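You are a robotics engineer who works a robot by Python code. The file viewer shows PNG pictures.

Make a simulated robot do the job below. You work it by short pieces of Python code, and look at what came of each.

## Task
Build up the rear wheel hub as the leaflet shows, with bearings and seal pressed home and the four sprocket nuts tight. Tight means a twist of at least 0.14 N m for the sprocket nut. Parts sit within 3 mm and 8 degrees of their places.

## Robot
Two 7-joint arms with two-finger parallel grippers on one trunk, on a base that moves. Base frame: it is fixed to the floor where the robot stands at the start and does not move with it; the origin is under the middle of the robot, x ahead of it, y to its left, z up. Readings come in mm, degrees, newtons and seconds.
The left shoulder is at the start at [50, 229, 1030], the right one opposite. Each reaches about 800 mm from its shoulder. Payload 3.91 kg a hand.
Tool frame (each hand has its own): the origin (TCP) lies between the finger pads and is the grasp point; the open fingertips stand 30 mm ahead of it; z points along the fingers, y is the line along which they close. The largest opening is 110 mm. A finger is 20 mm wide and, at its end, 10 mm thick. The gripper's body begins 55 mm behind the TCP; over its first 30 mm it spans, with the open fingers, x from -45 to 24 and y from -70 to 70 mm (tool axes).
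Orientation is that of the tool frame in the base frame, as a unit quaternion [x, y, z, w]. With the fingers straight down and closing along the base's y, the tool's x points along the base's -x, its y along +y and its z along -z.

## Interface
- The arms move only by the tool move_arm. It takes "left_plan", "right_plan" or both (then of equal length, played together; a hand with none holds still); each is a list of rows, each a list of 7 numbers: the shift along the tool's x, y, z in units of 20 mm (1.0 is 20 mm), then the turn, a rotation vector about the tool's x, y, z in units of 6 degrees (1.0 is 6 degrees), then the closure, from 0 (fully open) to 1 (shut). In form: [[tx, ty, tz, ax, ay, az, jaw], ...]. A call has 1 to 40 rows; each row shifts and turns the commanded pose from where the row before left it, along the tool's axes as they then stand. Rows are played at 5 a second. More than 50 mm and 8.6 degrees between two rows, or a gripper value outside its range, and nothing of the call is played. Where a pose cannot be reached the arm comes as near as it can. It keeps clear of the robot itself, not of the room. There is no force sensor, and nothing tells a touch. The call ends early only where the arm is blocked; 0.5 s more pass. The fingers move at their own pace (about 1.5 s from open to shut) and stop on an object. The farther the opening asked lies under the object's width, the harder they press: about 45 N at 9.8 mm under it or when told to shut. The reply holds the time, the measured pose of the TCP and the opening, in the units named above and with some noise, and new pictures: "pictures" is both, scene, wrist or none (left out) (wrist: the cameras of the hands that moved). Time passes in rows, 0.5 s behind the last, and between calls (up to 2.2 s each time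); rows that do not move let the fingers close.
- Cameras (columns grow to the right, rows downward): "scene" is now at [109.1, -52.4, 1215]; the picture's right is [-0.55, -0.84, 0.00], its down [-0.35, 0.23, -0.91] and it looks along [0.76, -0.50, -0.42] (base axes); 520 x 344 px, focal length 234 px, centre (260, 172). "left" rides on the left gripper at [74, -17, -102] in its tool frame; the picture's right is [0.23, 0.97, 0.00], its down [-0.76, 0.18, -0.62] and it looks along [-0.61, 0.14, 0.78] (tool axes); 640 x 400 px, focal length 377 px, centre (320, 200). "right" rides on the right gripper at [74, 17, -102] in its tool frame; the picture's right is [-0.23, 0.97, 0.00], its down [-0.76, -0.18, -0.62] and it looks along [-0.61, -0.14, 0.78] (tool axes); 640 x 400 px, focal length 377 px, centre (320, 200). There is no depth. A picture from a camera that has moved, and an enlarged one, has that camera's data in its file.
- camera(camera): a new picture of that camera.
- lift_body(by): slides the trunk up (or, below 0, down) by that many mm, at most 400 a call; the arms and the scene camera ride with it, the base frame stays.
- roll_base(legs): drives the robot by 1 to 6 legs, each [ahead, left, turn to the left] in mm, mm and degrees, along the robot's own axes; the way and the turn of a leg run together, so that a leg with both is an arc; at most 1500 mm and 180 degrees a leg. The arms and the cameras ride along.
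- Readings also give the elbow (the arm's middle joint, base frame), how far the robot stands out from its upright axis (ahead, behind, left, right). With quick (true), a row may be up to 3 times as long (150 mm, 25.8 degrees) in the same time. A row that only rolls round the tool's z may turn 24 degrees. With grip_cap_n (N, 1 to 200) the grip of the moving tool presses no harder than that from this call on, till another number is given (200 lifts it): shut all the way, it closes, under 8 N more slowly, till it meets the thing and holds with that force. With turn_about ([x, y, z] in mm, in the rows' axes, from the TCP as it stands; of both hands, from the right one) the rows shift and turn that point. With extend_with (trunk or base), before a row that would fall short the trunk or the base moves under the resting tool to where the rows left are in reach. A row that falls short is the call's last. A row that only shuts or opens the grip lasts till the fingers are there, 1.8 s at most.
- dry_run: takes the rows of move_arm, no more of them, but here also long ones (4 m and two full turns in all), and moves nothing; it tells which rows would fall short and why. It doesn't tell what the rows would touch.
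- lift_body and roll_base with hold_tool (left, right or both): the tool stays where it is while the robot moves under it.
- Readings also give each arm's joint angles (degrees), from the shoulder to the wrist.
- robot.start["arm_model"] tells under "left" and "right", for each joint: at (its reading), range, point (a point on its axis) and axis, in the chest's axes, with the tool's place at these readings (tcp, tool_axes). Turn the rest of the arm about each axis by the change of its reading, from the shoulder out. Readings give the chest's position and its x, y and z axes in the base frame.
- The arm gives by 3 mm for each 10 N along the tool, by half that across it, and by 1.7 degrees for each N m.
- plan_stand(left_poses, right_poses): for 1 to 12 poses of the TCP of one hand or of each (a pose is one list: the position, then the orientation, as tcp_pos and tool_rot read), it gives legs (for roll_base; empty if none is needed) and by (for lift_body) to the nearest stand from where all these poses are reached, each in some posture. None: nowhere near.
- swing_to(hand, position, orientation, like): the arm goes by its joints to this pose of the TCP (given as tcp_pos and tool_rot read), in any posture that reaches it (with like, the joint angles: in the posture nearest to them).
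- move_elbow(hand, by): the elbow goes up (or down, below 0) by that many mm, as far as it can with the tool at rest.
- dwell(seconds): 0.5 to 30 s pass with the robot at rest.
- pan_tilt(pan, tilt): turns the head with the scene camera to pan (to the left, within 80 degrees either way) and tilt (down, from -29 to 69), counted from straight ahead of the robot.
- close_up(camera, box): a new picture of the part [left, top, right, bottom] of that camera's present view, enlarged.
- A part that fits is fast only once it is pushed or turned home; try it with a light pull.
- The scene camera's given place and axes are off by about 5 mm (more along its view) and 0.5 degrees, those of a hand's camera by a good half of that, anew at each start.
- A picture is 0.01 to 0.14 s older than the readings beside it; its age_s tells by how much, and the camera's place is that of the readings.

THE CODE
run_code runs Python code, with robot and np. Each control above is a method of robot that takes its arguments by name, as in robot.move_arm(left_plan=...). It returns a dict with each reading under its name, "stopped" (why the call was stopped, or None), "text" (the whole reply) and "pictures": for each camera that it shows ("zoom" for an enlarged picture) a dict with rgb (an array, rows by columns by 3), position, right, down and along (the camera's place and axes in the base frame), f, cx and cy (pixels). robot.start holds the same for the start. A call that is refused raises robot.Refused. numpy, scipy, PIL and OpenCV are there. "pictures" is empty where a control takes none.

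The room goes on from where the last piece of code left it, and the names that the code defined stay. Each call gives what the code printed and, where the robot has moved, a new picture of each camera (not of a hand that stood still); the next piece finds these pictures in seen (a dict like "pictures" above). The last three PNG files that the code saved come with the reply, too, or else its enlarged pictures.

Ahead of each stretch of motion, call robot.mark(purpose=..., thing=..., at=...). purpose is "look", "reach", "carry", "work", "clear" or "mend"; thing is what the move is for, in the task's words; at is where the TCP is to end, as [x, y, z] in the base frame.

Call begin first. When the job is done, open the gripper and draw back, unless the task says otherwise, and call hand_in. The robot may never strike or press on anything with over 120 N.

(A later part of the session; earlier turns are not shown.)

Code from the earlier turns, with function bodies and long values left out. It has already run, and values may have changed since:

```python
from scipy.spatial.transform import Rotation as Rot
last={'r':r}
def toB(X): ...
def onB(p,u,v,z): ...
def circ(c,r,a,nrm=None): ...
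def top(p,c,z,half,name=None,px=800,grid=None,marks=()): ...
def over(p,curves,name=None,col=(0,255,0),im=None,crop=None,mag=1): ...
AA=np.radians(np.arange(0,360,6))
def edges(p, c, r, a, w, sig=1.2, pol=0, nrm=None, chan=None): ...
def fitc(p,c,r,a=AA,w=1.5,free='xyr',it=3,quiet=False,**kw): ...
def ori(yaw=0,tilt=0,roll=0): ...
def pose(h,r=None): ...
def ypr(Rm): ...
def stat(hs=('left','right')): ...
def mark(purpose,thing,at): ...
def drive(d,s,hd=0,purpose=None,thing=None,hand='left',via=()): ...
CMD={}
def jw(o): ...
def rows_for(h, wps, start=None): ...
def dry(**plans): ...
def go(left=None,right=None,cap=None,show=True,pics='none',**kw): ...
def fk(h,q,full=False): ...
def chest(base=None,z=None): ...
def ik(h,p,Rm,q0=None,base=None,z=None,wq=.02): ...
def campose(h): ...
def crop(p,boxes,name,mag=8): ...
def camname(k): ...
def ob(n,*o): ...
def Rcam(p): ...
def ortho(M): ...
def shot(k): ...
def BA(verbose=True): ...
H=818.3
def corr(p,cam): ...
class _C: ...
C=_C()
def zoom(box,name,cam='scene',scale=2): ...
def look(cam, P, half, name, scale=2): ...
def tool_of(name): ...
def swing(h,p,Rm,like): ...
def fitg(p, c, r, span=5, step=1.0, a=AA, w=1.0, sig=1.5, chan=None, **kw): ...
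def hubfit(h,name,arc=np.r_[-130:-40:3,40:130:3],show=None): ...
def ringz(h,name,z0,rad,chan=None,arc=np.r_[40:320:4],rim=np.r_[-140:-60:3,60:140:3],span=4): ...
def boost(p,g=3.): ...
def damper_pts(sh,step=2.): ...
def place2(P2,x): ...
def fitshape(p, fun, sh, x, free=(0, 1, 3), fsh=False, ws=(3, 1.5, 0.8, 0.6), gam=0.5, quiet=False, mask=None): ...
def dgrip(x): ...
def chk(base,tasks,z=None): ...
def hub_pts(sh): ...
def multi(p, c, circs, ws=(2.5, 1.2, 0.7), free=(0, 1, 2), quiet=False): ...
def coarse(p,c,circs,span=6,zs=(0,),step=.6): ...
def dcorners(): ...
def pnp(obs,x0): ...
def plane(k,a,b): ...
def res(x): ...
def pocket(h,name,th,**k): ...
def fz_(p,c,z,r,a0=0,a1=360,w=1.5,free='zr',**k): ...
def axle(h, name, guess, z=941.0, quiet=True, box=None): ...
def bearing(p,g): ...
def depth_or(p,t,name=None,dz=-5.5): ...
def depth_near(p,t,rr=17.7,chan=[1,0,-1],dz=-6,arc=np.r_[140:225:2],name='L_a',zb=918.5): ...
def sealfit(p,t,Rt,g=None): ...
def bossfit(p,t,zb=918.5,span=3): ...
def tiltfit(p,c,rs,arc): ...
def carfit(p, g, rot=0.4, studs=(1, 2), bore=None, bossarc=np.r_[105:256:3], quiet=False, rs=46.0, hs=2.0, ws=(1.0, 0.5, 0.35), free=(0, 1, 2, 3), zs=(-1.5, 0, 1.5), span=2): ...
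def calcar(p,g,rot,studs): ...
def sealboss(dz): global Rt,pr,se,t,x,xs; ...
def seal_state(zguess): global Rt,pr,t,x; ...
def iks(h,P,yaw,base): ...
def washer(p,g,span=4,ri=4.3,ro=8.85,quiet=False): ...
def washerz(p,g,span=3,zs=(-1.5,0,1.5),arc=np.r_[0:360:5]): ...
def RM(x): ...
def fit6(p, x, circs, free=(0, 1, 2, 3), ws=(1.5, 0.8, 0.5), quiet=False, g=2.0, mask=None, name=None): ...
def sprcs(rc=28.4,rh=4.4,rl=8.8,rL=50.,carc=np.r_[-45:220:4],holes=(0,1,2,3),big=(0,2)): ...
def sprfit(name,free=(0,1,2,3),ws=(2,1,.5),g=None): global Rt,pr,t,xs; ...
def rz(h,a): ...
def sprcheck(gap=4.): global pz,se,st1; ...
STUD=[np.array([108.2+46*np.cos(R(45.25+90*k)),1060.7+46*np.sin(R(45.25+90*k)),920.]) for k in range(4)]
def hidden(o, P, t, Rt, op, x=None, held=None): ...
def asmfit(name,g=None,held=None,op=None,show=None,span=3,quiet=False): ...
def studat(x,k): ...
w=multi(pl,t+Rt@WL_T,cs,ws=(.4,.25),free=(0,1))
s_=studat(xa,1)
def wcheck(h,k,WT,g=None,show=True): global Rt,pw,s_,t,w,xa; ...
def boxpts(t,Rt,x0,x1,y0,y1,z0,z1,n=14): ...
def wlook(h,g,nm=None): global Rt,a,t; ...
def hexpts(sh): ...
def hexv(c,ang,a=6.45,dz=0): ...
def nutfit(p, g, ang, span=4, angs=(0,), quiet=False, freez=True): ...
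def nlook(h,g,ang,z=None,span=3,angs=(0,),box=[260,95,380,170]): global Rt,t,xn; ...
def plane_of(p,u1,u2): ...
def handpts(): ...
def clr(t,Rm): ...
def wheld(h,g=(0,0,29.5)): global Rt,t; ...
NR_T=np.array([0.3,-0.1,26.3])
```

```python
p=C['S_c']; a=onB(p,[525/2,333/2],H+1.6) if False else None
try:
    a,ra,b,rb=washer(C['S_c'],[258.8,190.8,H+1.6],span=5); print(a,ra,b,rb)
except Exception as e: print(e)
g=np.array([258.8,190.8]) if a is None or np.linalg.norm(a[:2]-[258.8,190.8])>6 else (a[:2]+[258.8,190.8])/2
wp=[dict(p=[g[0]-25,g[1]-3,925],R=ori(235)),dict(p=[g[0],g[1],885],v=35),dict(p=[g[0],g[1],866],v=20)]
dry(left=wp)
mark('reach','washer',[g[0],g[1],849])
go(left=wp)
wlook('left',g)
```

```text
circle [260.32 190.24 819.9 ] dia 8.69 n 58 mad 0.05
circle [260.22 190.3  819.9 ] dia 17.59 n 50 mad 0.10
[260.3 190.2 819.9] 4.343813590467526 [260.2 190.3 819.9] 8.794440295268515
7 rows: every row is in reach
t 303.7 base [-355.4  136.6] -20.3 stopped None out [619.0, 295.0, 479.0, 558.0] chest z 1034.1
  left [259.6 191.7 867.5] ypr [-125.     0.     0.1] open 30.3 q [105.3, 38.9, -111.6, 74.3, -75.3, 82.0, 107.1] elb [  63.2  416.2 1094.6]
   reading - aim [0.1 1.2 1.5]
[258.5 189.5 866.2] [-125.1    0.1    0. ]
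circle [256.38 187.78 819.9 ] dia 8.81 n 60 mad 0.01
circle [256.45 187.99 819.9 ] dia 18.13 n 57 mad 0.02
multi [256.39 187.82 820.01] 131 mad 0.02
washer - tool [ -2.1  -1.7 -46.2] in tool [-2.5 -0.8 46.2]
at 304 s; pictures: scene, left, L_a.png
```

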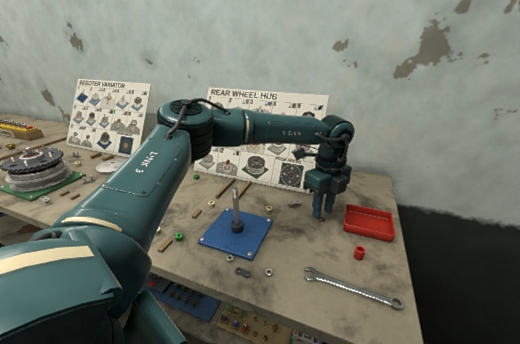

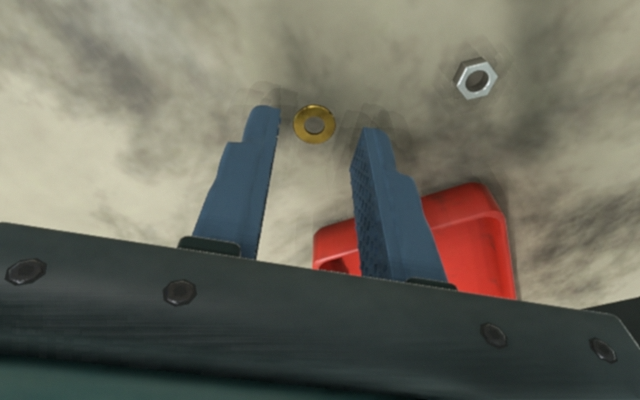

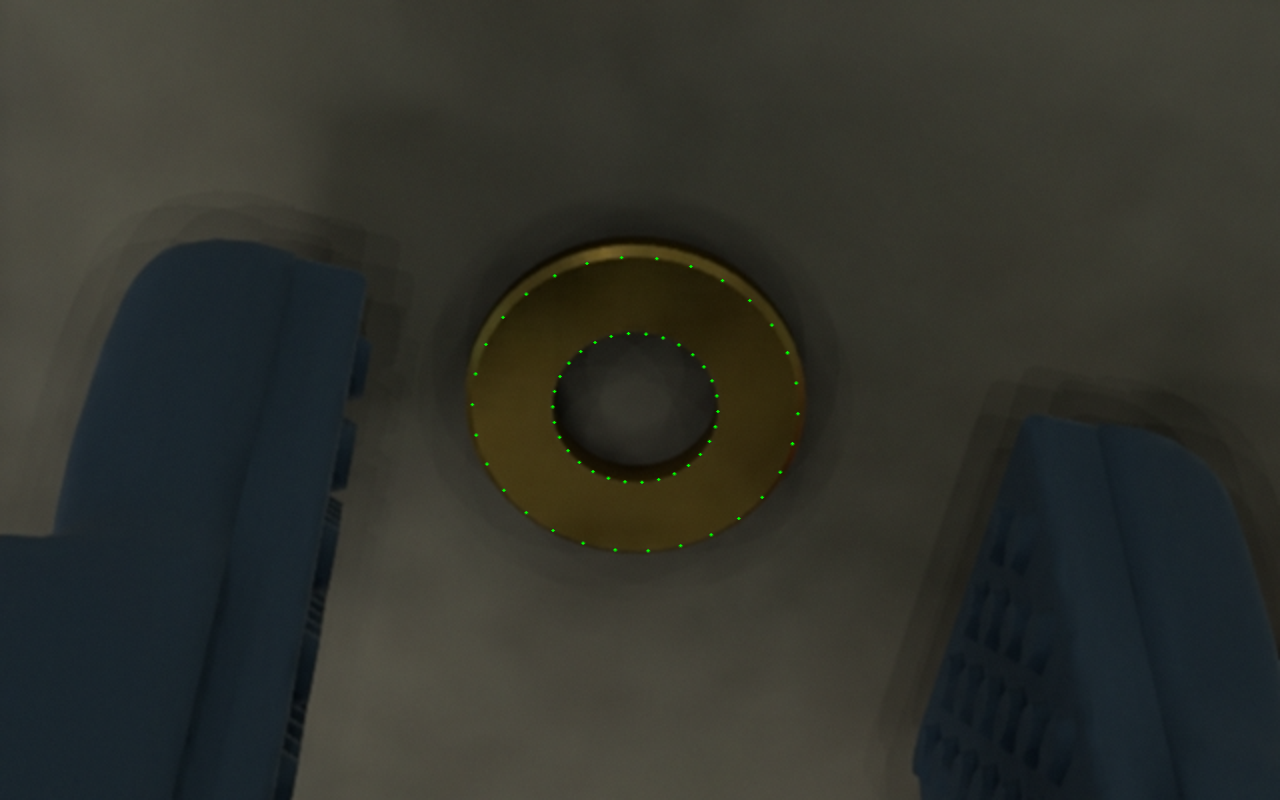

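```python
p=look('left',[323.9,186.6,H+6.5],16,'L_n'); 
xn3=nutfit(C['L_n'],[322,184.5,H+6.5],0,span=4,angs=range(0,60,6)); print('n3',xn3)
over(C['L_n'],[hexv(xn3[:3],xn3[3],6.5)],'L_n')
go(left=[dict(d=[-2.1,-1.7,-12],n=2),dict(d=[0,0,-5.3],n=2)])
wlook('left',[256.4,187.8])
```

```text
nut [321.9 184.  824.8  22.9] AF if free 13.17 bore [-0.   0.1  0. ] dia 8.72
n3 [321.9 184.  824.8  22.9]
t 304.8 base [-355.4  136.6] -20.3 stopped None out [617.0, 295.0, 480.0, 558.0] chest z 1034.1
  left [256.4 189.6 849.6] ypr [-125.     0.     0.1] open 30.1 q [103.7, 39.0, -111.9, 75.1, -76.1, 80.2, 107.9] elb [  65.1  414.  1085.4]
   reading - aim [-1.   0.7  0.9]
[256.4 187.5 848.2] [-125.    -0.     0.1]
circle [258.37 188.48 819.9 ] dia 8.71 n 60 mad 0.01
circle [258.46 188.72 819.9 ] dia 17.90 n 60 mad 0.01
multi [258.13 187.85 818.75] 128 mad 0.02
washer - tool [  1.7   0.4 -29.4] in tool [ 1.3  1.1 29.4]
at 305 s; pictures: scene, left, L_n.png, L_a.png
```

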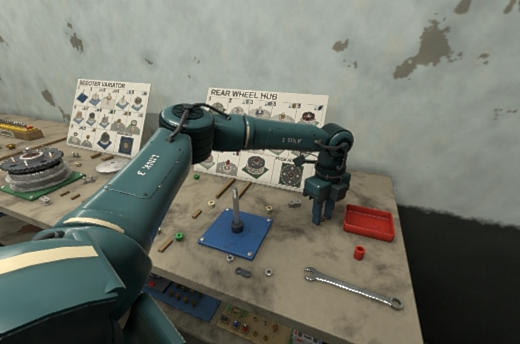

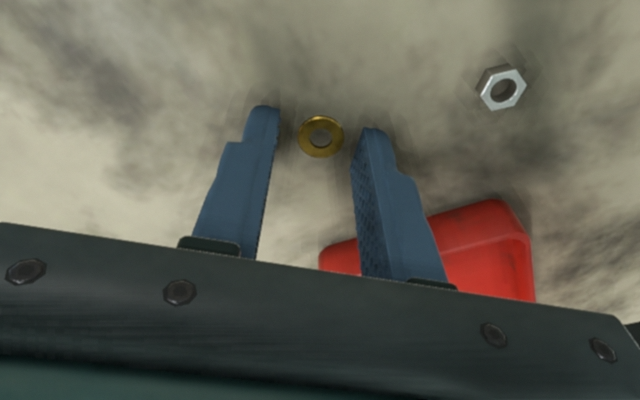

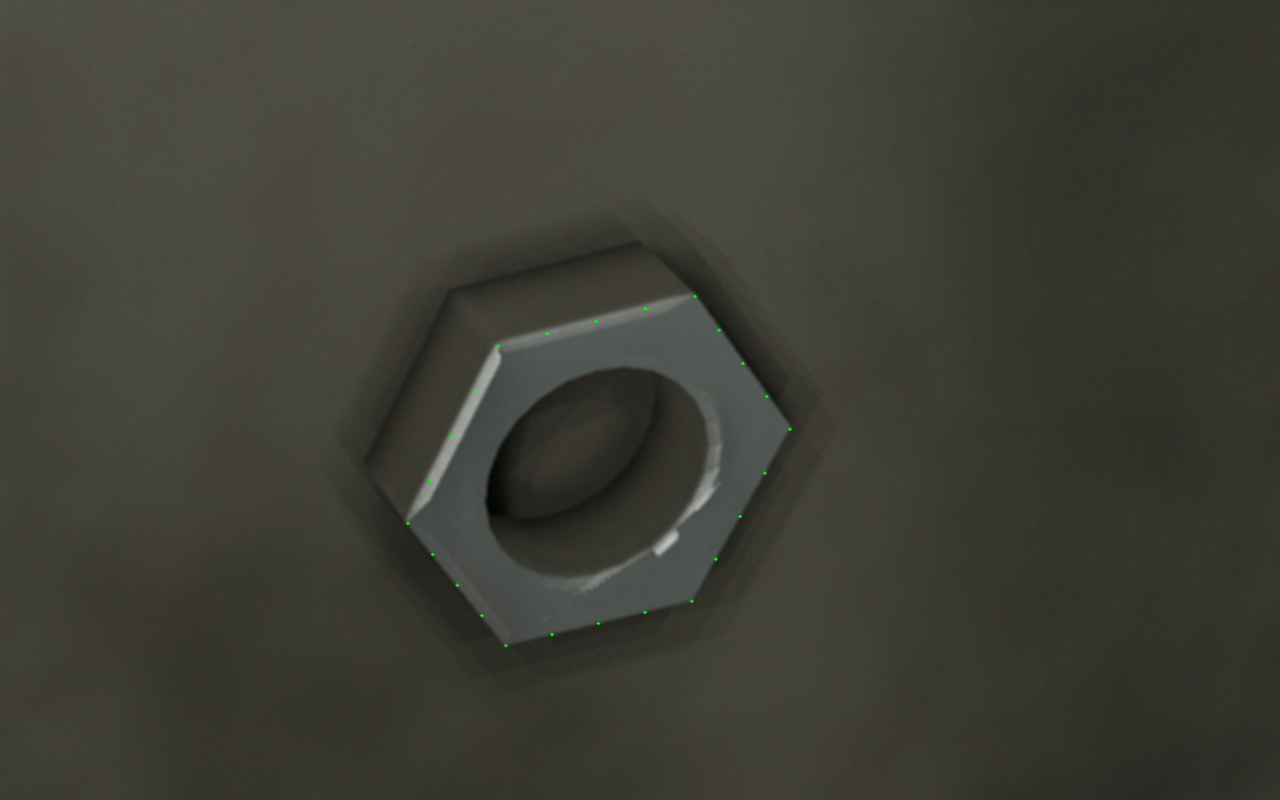

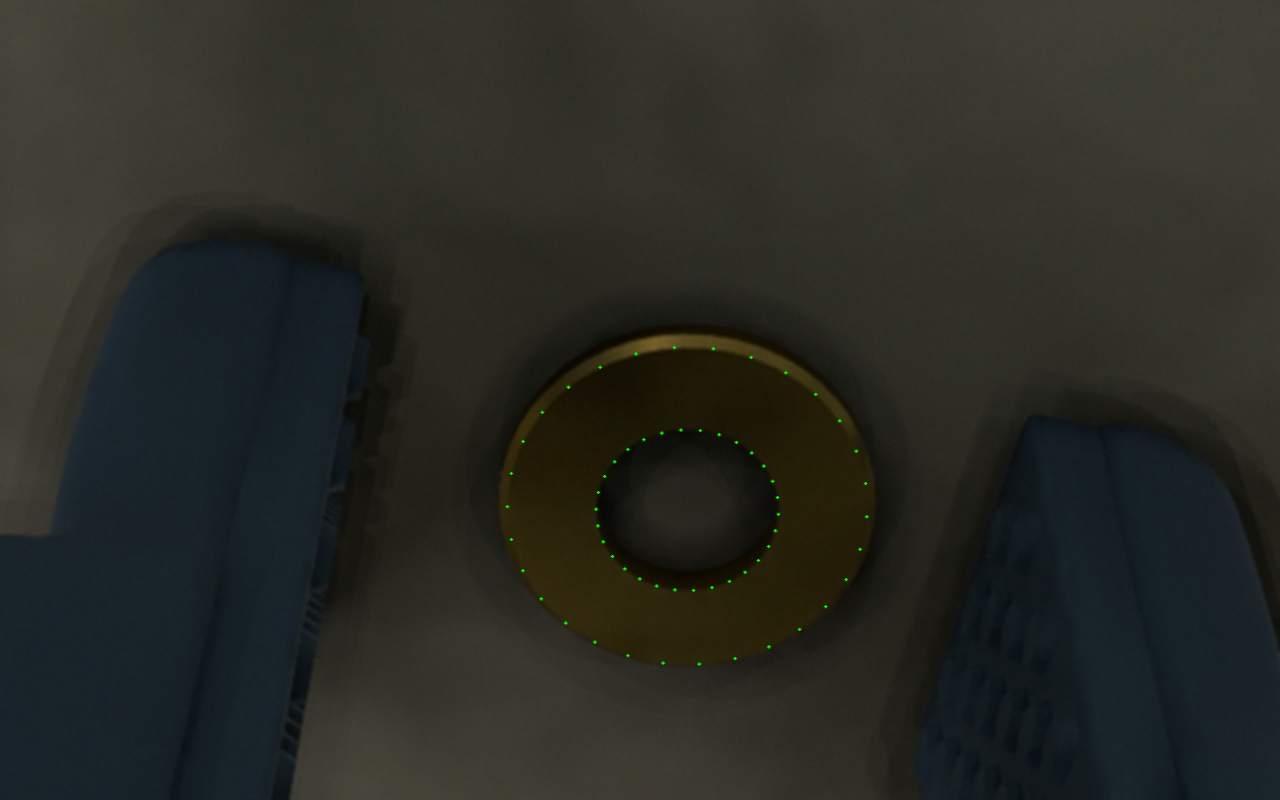

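```python
go(left=[dict(o=0,n=1)],cap=18)
WL_T=wheld('left',g=(1.3,0,29.5)); print(WL_T)
```

```text
t 306.0 base [-355.4  136.6] -20.3 stopped None out [617.0, 295.0, 479.0, 557.0] chest z 1030.4
  left [256.4 189.8 849.6] ypr [-124.9   -0.     0. ] open 17.0 q [105.1, 38.6, -113.9, 75.2, -74.8, 79.5, 107.8] elb [  63.4  413.5 1089. ]
   reading - aim [-1.   1.   0.9]
free depth [ 0.7  0.  29.8] fixed [ 0.9 -0.  29.5]
tilt fit [256.8 188.1 818.2] normal deg [0.4 0.3] mad 0.019
[ 0.9 -0.  29.5]
at 306 s; pictures: scene, left, L_a.png
```

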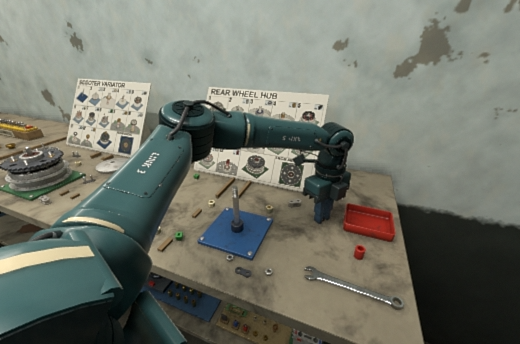

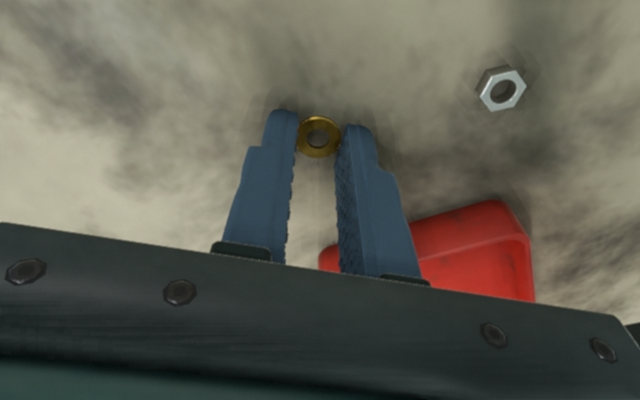

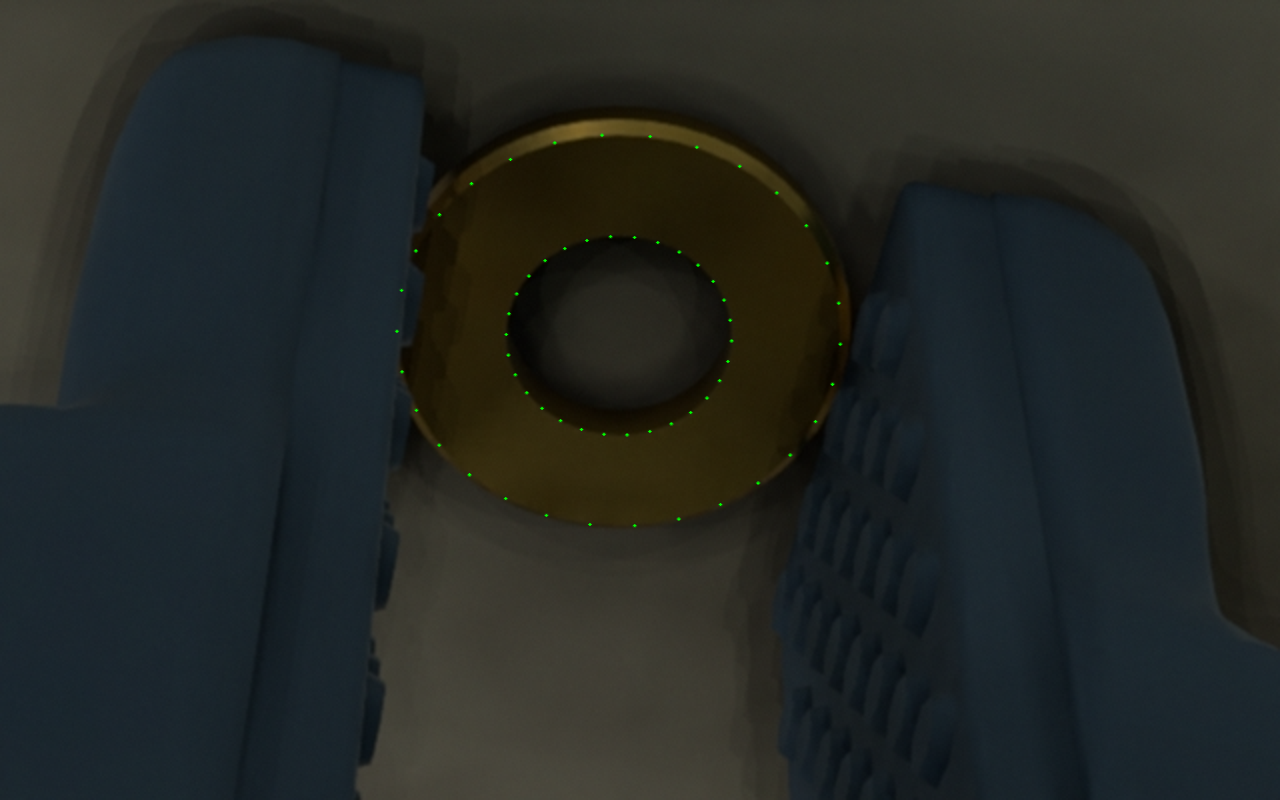

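```python
x,y,hd=last['r']['robot x, y, heading']; b=toB([x,y,0]); hb=hd+42.7
pt=np.r_[b[:2]+Rot.from_euler('z',hb,degrees=True).apply([430,78,0])[:2],1005]; print(pt)
wp=[dict(d=[0,0,25],v=25),dict(p=[225,165,935],R=ori(229)),dict(p=pt,R=ori(225+hb))]
dry(left=wp)
mark('carry','washer',pt)
go(left=wp)
print(wheld('left',g=WL_T))
for k in (2,3):
    for yaw in (135,45,-45,-135,-225):
        q,e,dd=iks('right',[*STUD[k][:2],945],yaw,(-358,950,0)); print(k,yaw,q,round(e,2),round(dd))
```

```text
[  75.    60.6 1005. ]
8 rows: every row is in reach
t 308.1 base [-355.4  136.6] -20.3 stopped None out [490.0, 295.0, 414.0, 557.0] chest z 1033.2
  left [  74.6   62.6 1005.5] ypr [-155.1    0.1    0. ] open 17.0 q [120.8, 26.8, -99.9, 96.1, -62.3, 91.8, 112.3] elb [  42.5  361.7 1174.3]
   reading - aim [-0.4  2.   0.5]
free depth [ 0.9  0.  29.5] fixed [ 0.9  0.  29.5]
tilt fit [ 74.   61.1 976.3] normal deg [-1.   0.7] mad 0.043
[ 0.9  0.  29.5]
2 135 [ 158.1  -23.  -147.    93.5 -164.   -46.  -105.5] 53.63 492
2 45 [ 104.7    0.1  -89.2   76.9  -75.8   94.1 -147.6] 0.0 492
2 -45 [104.7   0.1 -89.2  76.9 -75.8  94.1 -57.6] 0.0 492
2 -135 [104.7   0.1 -89.2  76.9 -75.8  94.1  32.4] 0.0 492
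2 -225 [104.7   0.1 -89.2  76.9 -75.8  94.1 122.4] 0.0 492
3 135 [ 149.2  -13.8 -147.   107.4 -110.1    1.5 -172. ] 128.51 544
3 45 [ 103.5   -5.4  -90.6   57.5  -77.6   95.6 -161.5] 0.0 544
3 -45 [103.5  -5.4 -90.6  57.5 -77.6  95.6 -71.5] 0.0 544
3 -135 [103.5  -5.4 -90.6  57.5 -77.6  95.6  18.5] 0.0 544
3 -225 [103.5  -5.4 -90.6  57.6 -77.6  95.6 108.5] 0.0 544
at 308 s; pictures: scene, left, L_a.png
```

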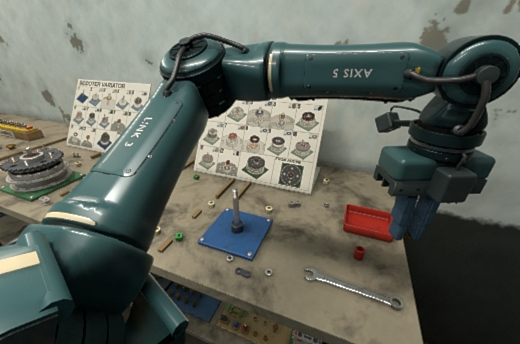

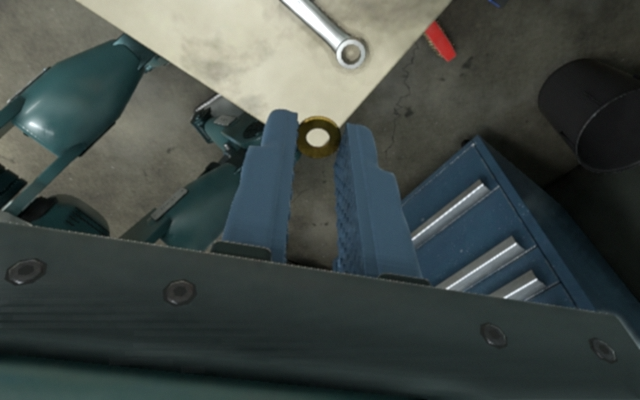

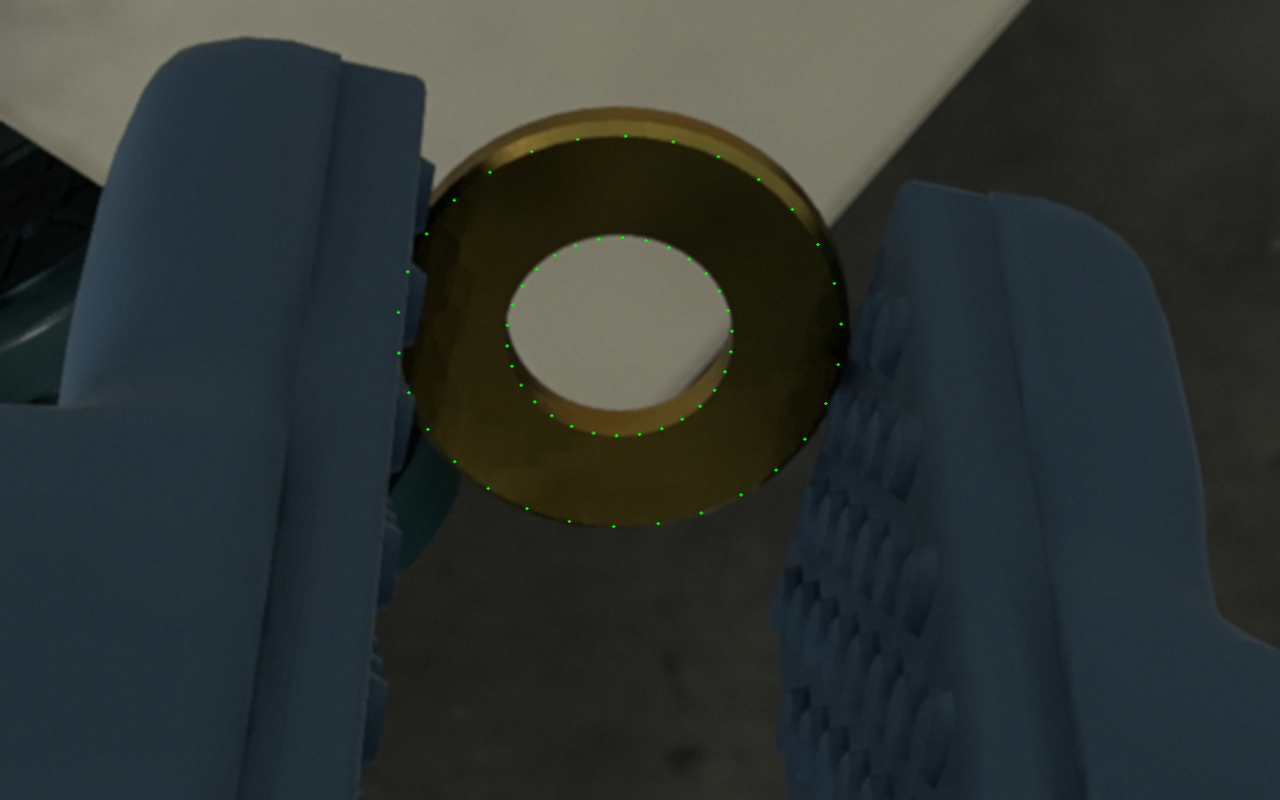

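```python
drive(-352,965,0,'carry','washer','left')
```

```text
t 315.5 base [-352.   961.7] 0.0 stopped None out [490.0, 295.0, 415.0, 557.0] chest z 1033.6
  left [  75.9 1041.8 1005.4] ypr [-135.1    0.1   -0. ] open 17.0 q [120.8, 26.9, -99.9, 96.2, -62.3, 91.7, 112.3] elb [ -55.5 1313.4 1178. ]
  right [  36.4  672.7 1014.1] ypr [-45.2   0.1  -0.1] open 12.3 q [138.6, 59.6, -117.3, 109.6, -63.0, 97.5, -88.9] elb [-181.9  470.4 1159.6]
at 316 s; pictures: scene, right, left
```

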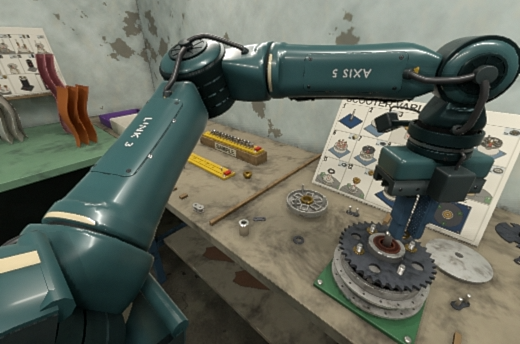

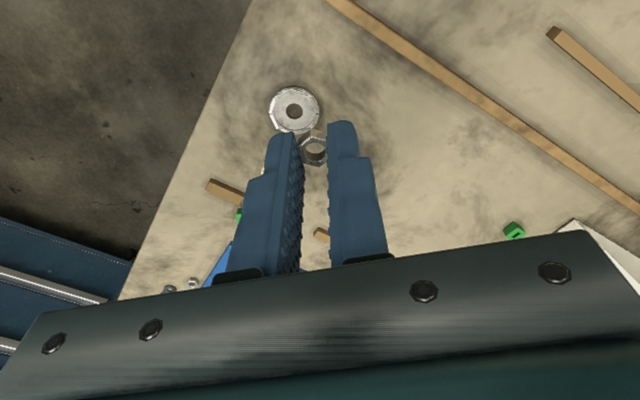

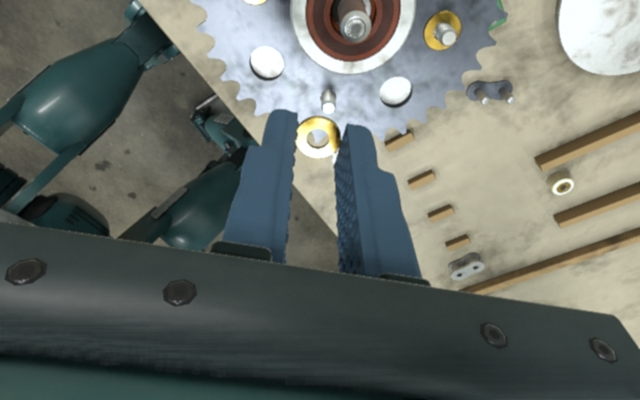

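```python
pw=zoom([160,0,480,200],'L_b','left'); t,Rt=tool_of('L_b')
xa,cv=asmfit('L_b',g=[106.5,1059.5,920.5,.3],held=(WL_T,9,1.6),op=17.3,span=4,show='L_b')
s2=studat(xa,2); dlt=s2-(t+Rt@WL_T); print(t,s2,dlt)
go(left=[dict(d=[dlt[0],dlt[1],-30],R=ori(225),n=2),dict(d=[0,0,dlt[2]+30+5],n=2)])
print(wcheck('left',2,WL_T,g=xa[:4]))
```

```text
fit [ 106.95 1059.22  920.33    0.29    0.      0.  ] 344 mad 0.067 bias [-0.01, -0.07, 0.07, 0.14, 0.03, 0.07, 0.07]
[  76.2 1039.8 1003.6] [  74.6 1026.5  920. ] [ -2.2 -13.8 -54.1]
t 316.7 base [-352.   961.6] 0.0 stopped None out [488.0, 295.0, 407.0, 558.0] chest z 1033.6
  left [  75.6 1027.8  955.4] ypr [-135.1    0.1   -0. ] open 17.0 q [116.4, 25.6, -102.3, 99.5, -66.5, 86.0, 115.5] elb [ -42.1 1304.5 1157.4]
   reading - aim [ 1.9 -0.1 -0.9]
fit [ 105.63 1058.35  920.61    0.27    0.      0.  ] 270 mad 0.058 bias [-0.01, -0.06, 0.04, 0.05, 0.12, 0.09]
stud - washer [-0.9 -0.6 -4.6] washer in tool [ 0.9 -0.  29.5] [-135.     0.1    0. ]
[-0.9 -0.6 -4.6]
at 317 s; pictures: scene, left, L_a.png
```

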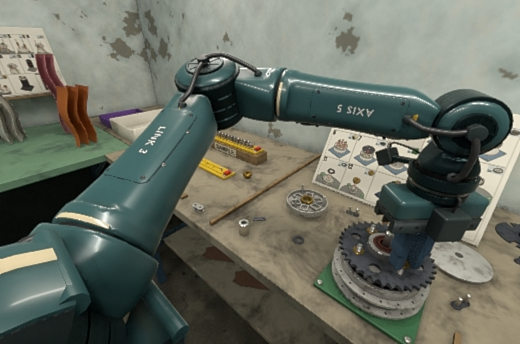

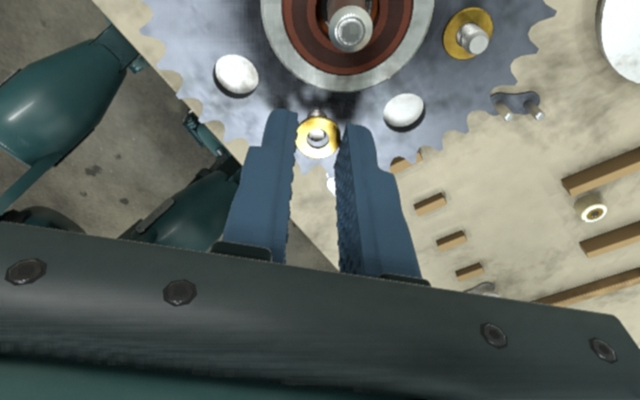

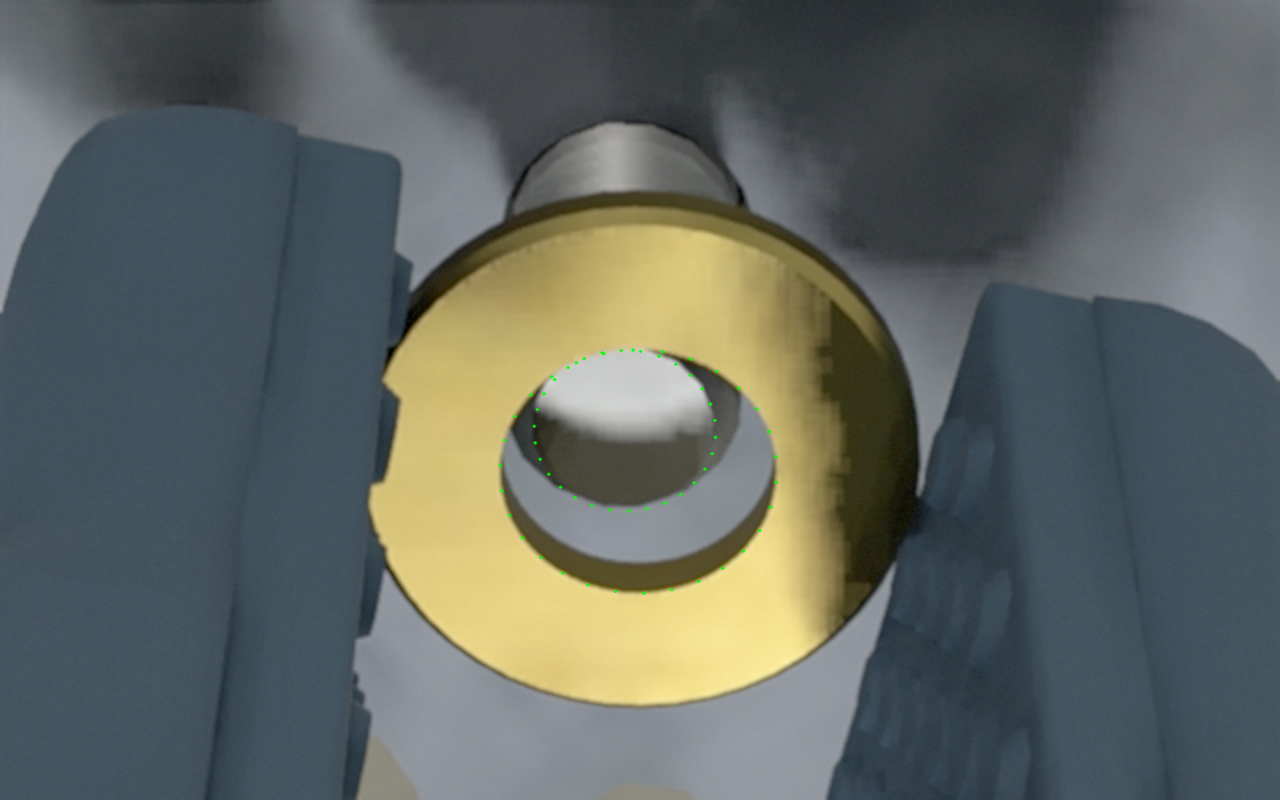

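```python
go(left=[dict(d=[-.65,-.45,-2.2],n=1)])
print(wcheck('left',2,WL_T,g=xa[:4]))
```

```text
t 317.2 base [-352.   961.6] 0.0 stopped None out [488.0, 295.0, 407.0, 558.0] chest z 1033.6
  left [  75.3 1028.6  954.2] ypr [-135.1    0.1   -0. ] open 17.0 q [116.3, 25.6, -102.3, 99.6, -66.7, 85.9, 115.5] elb [ -40.5 1305.  1157.5]
   reading - aim [2.2 1.2 0.1]
fit [ 106.27 1058.56  919.91    0.35    0.      0.  ] 267 mad 0.067 bias [-0.02, -0.06, 0.04, 0.11, 0.11, 0.08]
stud - washer [-0.7 -0.6 -3.1] washer in tool [ 0.9 -0.  29.5] [-135.     0.1   -0.1]
[-0.7 -0.6 -3.1]
at 317 s; pictures: scene, L_a.png
```

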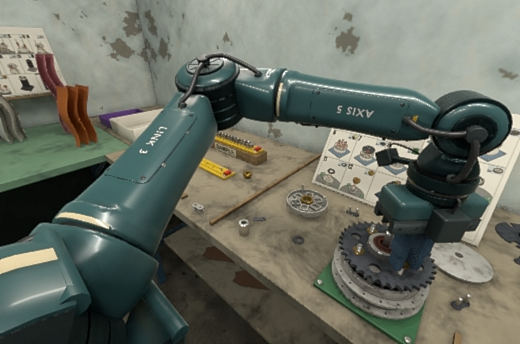

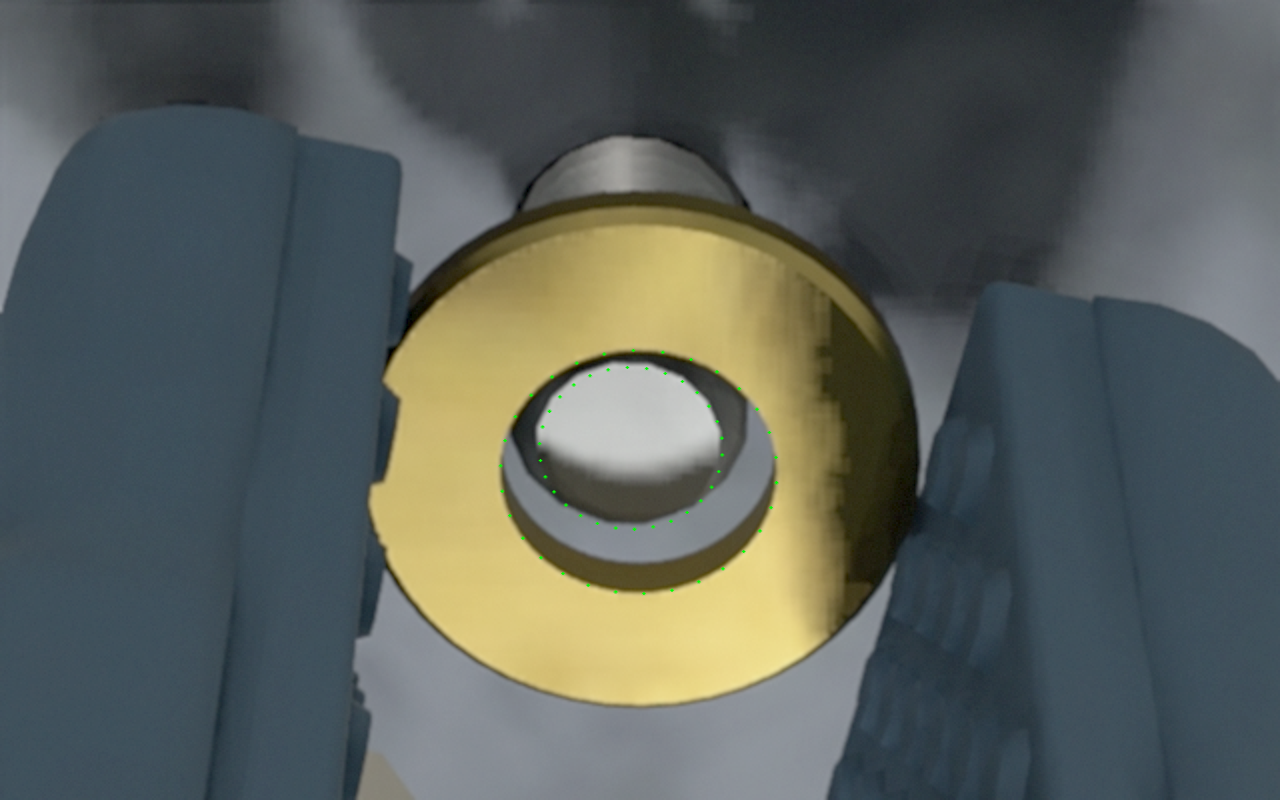

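```python
go(left=[dict(d=[-.5,-.45,-.6],n=1),dict(d=[0,0,-5],n=2)])
print(wcheck('left',2,WL_T,g=xa[:4]))
```

```text
t 318.1 base [-352.   961.6] 0.0 stopped None out [487.0, 295.0, 407.0, 558.0] chest z 1033.6
  left [  74.6 1026.4  949.2] ypr [-135.     0.1   -0. ] open 17.0 q [115.8, 25.5, -102.7, 100.1, -67.2, 85.2, 116.0] elb [ -42.7 1303.8 1153.7]
   reading - aim [ 2.  -0.6  0.7]
fit [ 107.68 1058.72  920.58    0.17    0.      0.  ] 288 mad 0.066 bias [-0.01, -0.06, 0.02, 0.12, 0.08, 0.09]
stud - washer [0.1 0.8 2.6] washer in tool [ 0.9 -0.  29.5] [-135.2    0.1    0.1]
[0.1 0.8 2.6]
at 318 s; pictures: scene, left, L_a.png
```

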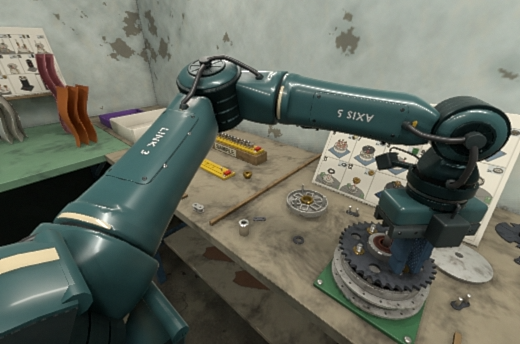

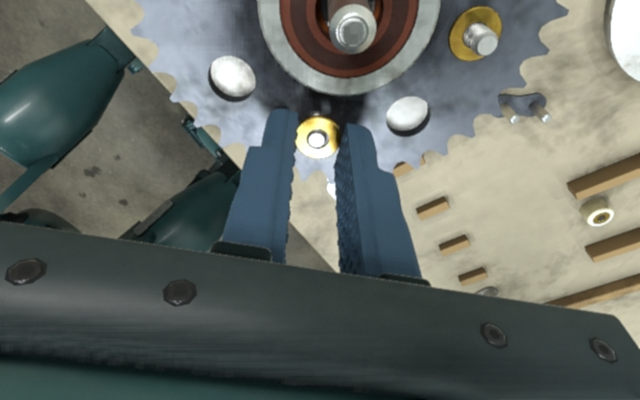

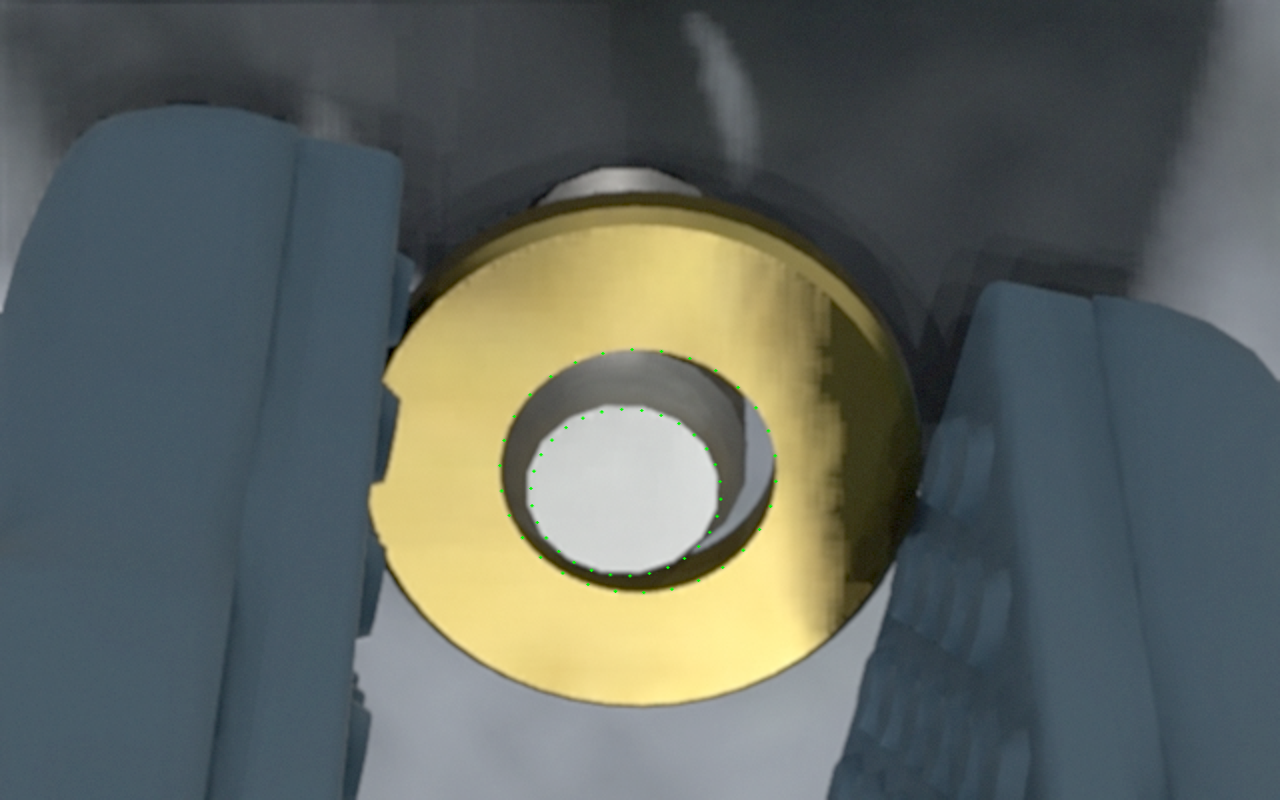

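```python
go(left=[dict(d=[.1,.5,-6.5],n=3)])
mark('clear','washer',CMD['left'][0]+[0,0,60])
go(left=[dict(o=26,n=1),dict(n=1),dict(d=[0,0,20],n=1),dict(d=[0,0,42],n=1)])
look('left',[85,1037,908],60,'L_a')
look('scene',[108,1060,908],80,'S_a')
```

```text
t 319.0 base [-352.   961.6] 0.0 stopped None out [487.0, 295.0, 408.0, 558.0] chest z 1033.6
  left [  74.3 1026.6  941.6] ypr [-135.     0.1   -0. ] open 17.0 q [115.4, 25.7, -103.0, 100.6, -67.8, 84.6, 116.2] elb [ -41.1 1307.2 1152.8]
   reading - aim [ 1.6 -0.9 -0.4]
t 320.5 base [-352.   961.6] 0.0 stopped None out [485.0, 295.0, 404.0, 557.0] chest z 1033.6
  left [  71.8 1028.1 1004.6] ypr [-135.     0.1   -0. ] open 25.7 q [120.3, 25.1, -98.8, 96.0, -62.3, 91.7, 114.2] elb [ -48.3 1299.4 1175.7]
   reading - aim [-0.9  0.6  0.6]
at 321 s; pictures: scene, left, L_a.png, S_a.png
```

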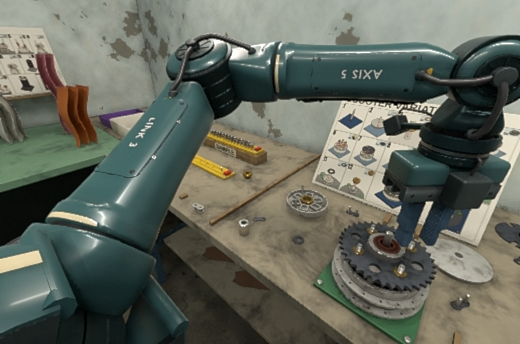

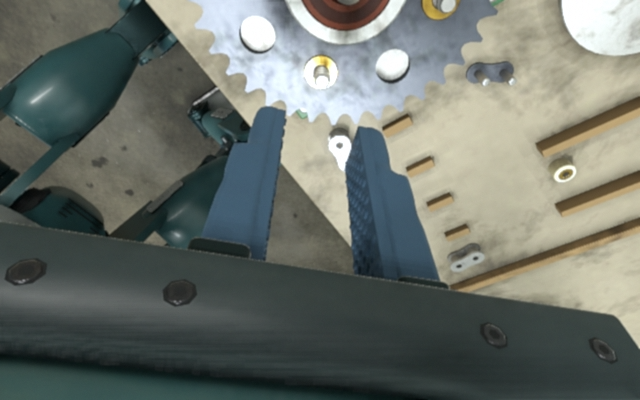

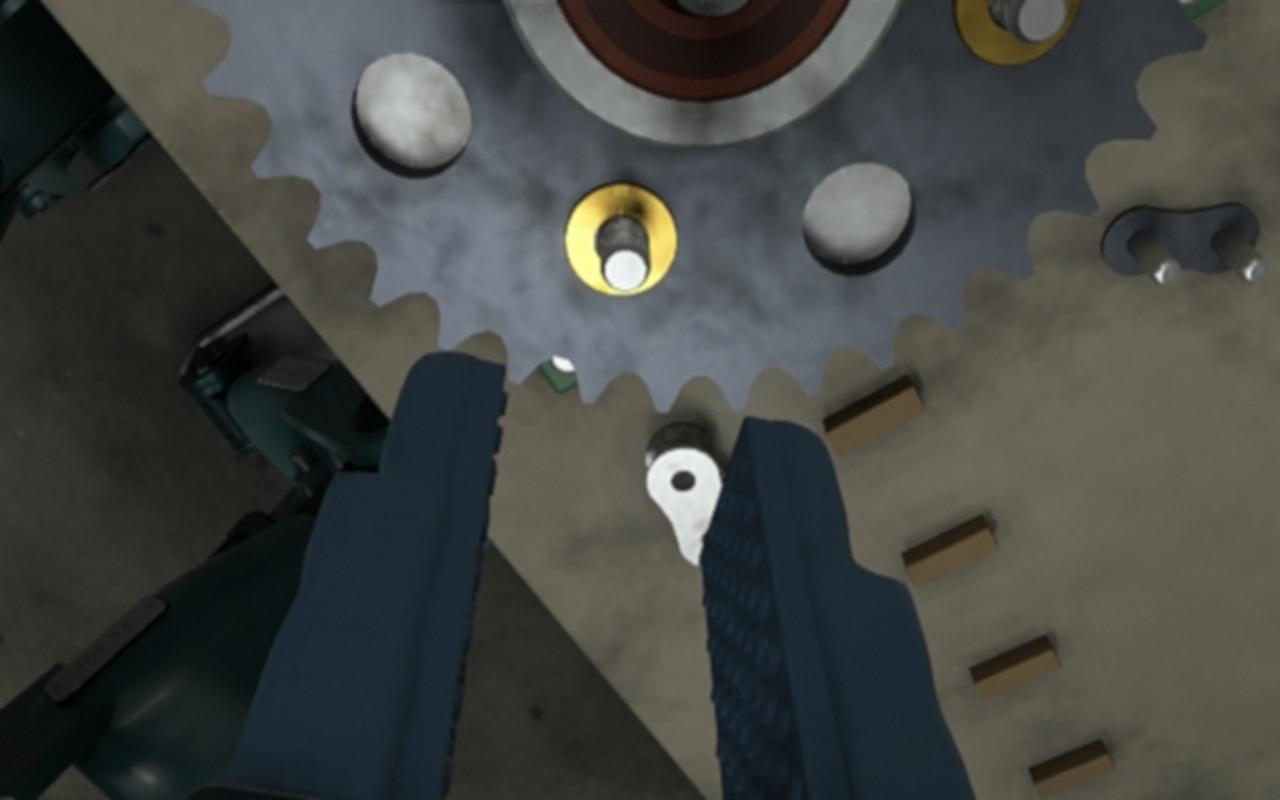

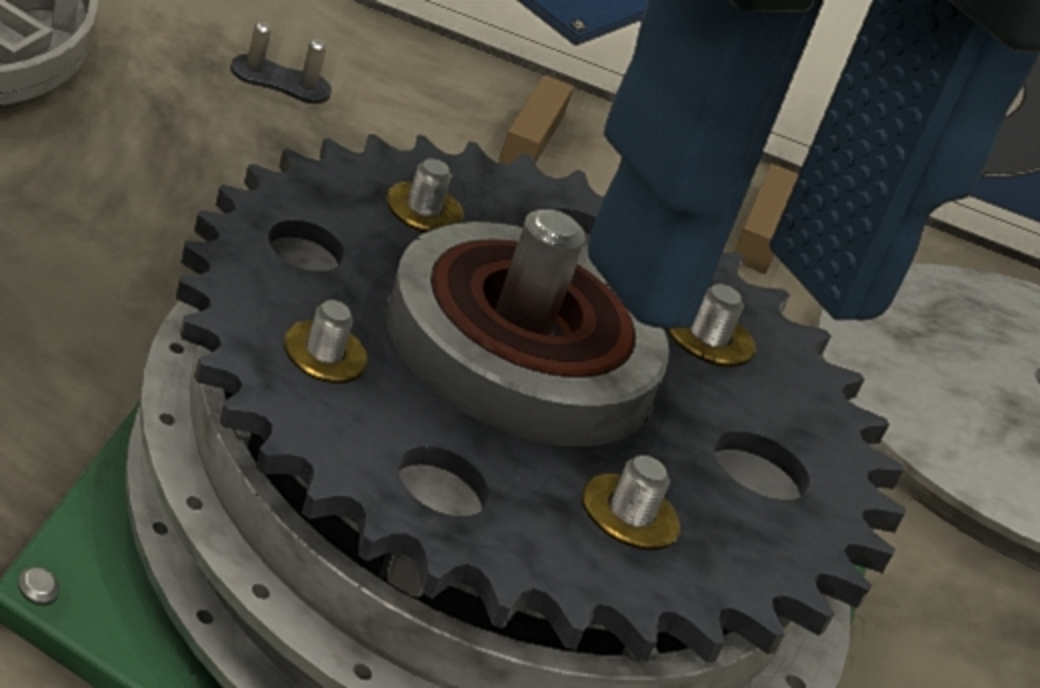

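```python
def ncheck(h,k,NT,g=None,stud=True):
    global pw,xa,t,Rt,w,s_
    nm=h[0].upper()+'_b'; pw=zoom([160,0,480,200],nm,h); t,Rt=tool_of(nm)
    xa,cv=asmfit(nm,g=xa[:4] if g is None else g,held=(NT,7.5,6.5),op=12.6)
    nm2=h[0].upper()+'_a'; pz=zoom([262,112,368,178],nm2,h); t2,R2=tool_of(nm2)
    w=multi(pz,t2+R2@NT,[(4.35,0,np.r_[0:360:5],None)],ws=(.4,.25),free=(0,1),quiet=True); s_=studat(xa,k)+(t2-t)
    print('stud - nut top',np.round(s_-w,2),'nut in tool',np.round(R2.T@(w-t2),2),ypr(R2))
    q=dict(pz); q['rgb']=255*(np.asarray(pz['rgb'])/255.)**.6
    over(q,[circ(w,4.35,AA[::2]),circ(s_,2.98,AA[::2])],nm2)
    import os
    try: os.remove(nm+'.png')
    except Exception: pass
    return s_-w
s2=np.array([75.8,1027.8])
wl=[dict(p=[60,1275,1005],R=ori(235))]
wr=[dict(p=[60,930,1008],R=ori(30),n=10),dict(p=[s2[0]-1,s2[1]-8,992],R=ori(50),n=3),dict(p=[s2[0],s2[1],975],n=1),dict(p=[s2[0],s2[1],960],n=1)]
dry(left=wl,right=wr)
print(iks('right',[*s2,960],50,(-352,961.6,0)))
```

```text
15 rows: every row is in reach
(array([ 106.3,    2.4,  -88.2,   79.6,  -74.4,   95.2, -151.8]), np.float64(0.004056440307427634), np.float64(479.4537308229022))
at 321 s; pictures: scene
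```

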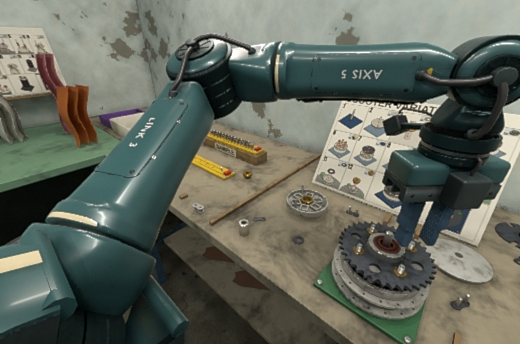

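```python
wr=[dict(p=[60,930,1008],R=ori(36),n=10),dict(p=[s2[0]-1,s2[1]-8,992],R=ori(60),n=3),dict(p=[s2[0],s2[1],975],n=1),dict(p=[s2[0],s2[1],960],n=1)]
mark('carry','sprocket nut',[s2[0],s2[1],960])
go(left=wl,right=wr)
print(ncheck('right',2,NR_T,g=[108.6,1060.3,920.5,.3]))
```

```text
t 324.0 base [-352.   961.6] 0.0 stopped None out [488.0, 295.0, 562.0, 295.0] chest z 1033.1
  left [  60.8 1273.1 1005.3] ypr [-124.9    0.1   -0.1] open 25.7 q [126.1, 62.5, -105.1, 104.2, -69.8, 102.7, 96.9] elb [-170.  1455.6 1122.4]
  right [  75.2 1028.   958.5] ypr [59.7 -0.1  0.1] open 12.3 q [113.5, 1.6, -98.1, 79.4, -65.4, 87.5, -164.2] elb [ -17.7  739.8 1154.5]
   reading - aim [ 0.8 -1.9  0.3]
   reading - aim [-0.6  0.2 -1.5]
fit [ 105.7  1059.58  921.57    0.49    0.      0.  ] 100 mad 0.075 bias [0.04, 0.08]
stud - nut top [ -0.9  -0.3 -11.1] nut in tool [ 0.4 -0.1 26.3] [59.9  0.  -0. ]
[ -0.9  -0.3 -11.1]
at 324 s; pictures: scene, right, left, R_a.png
```

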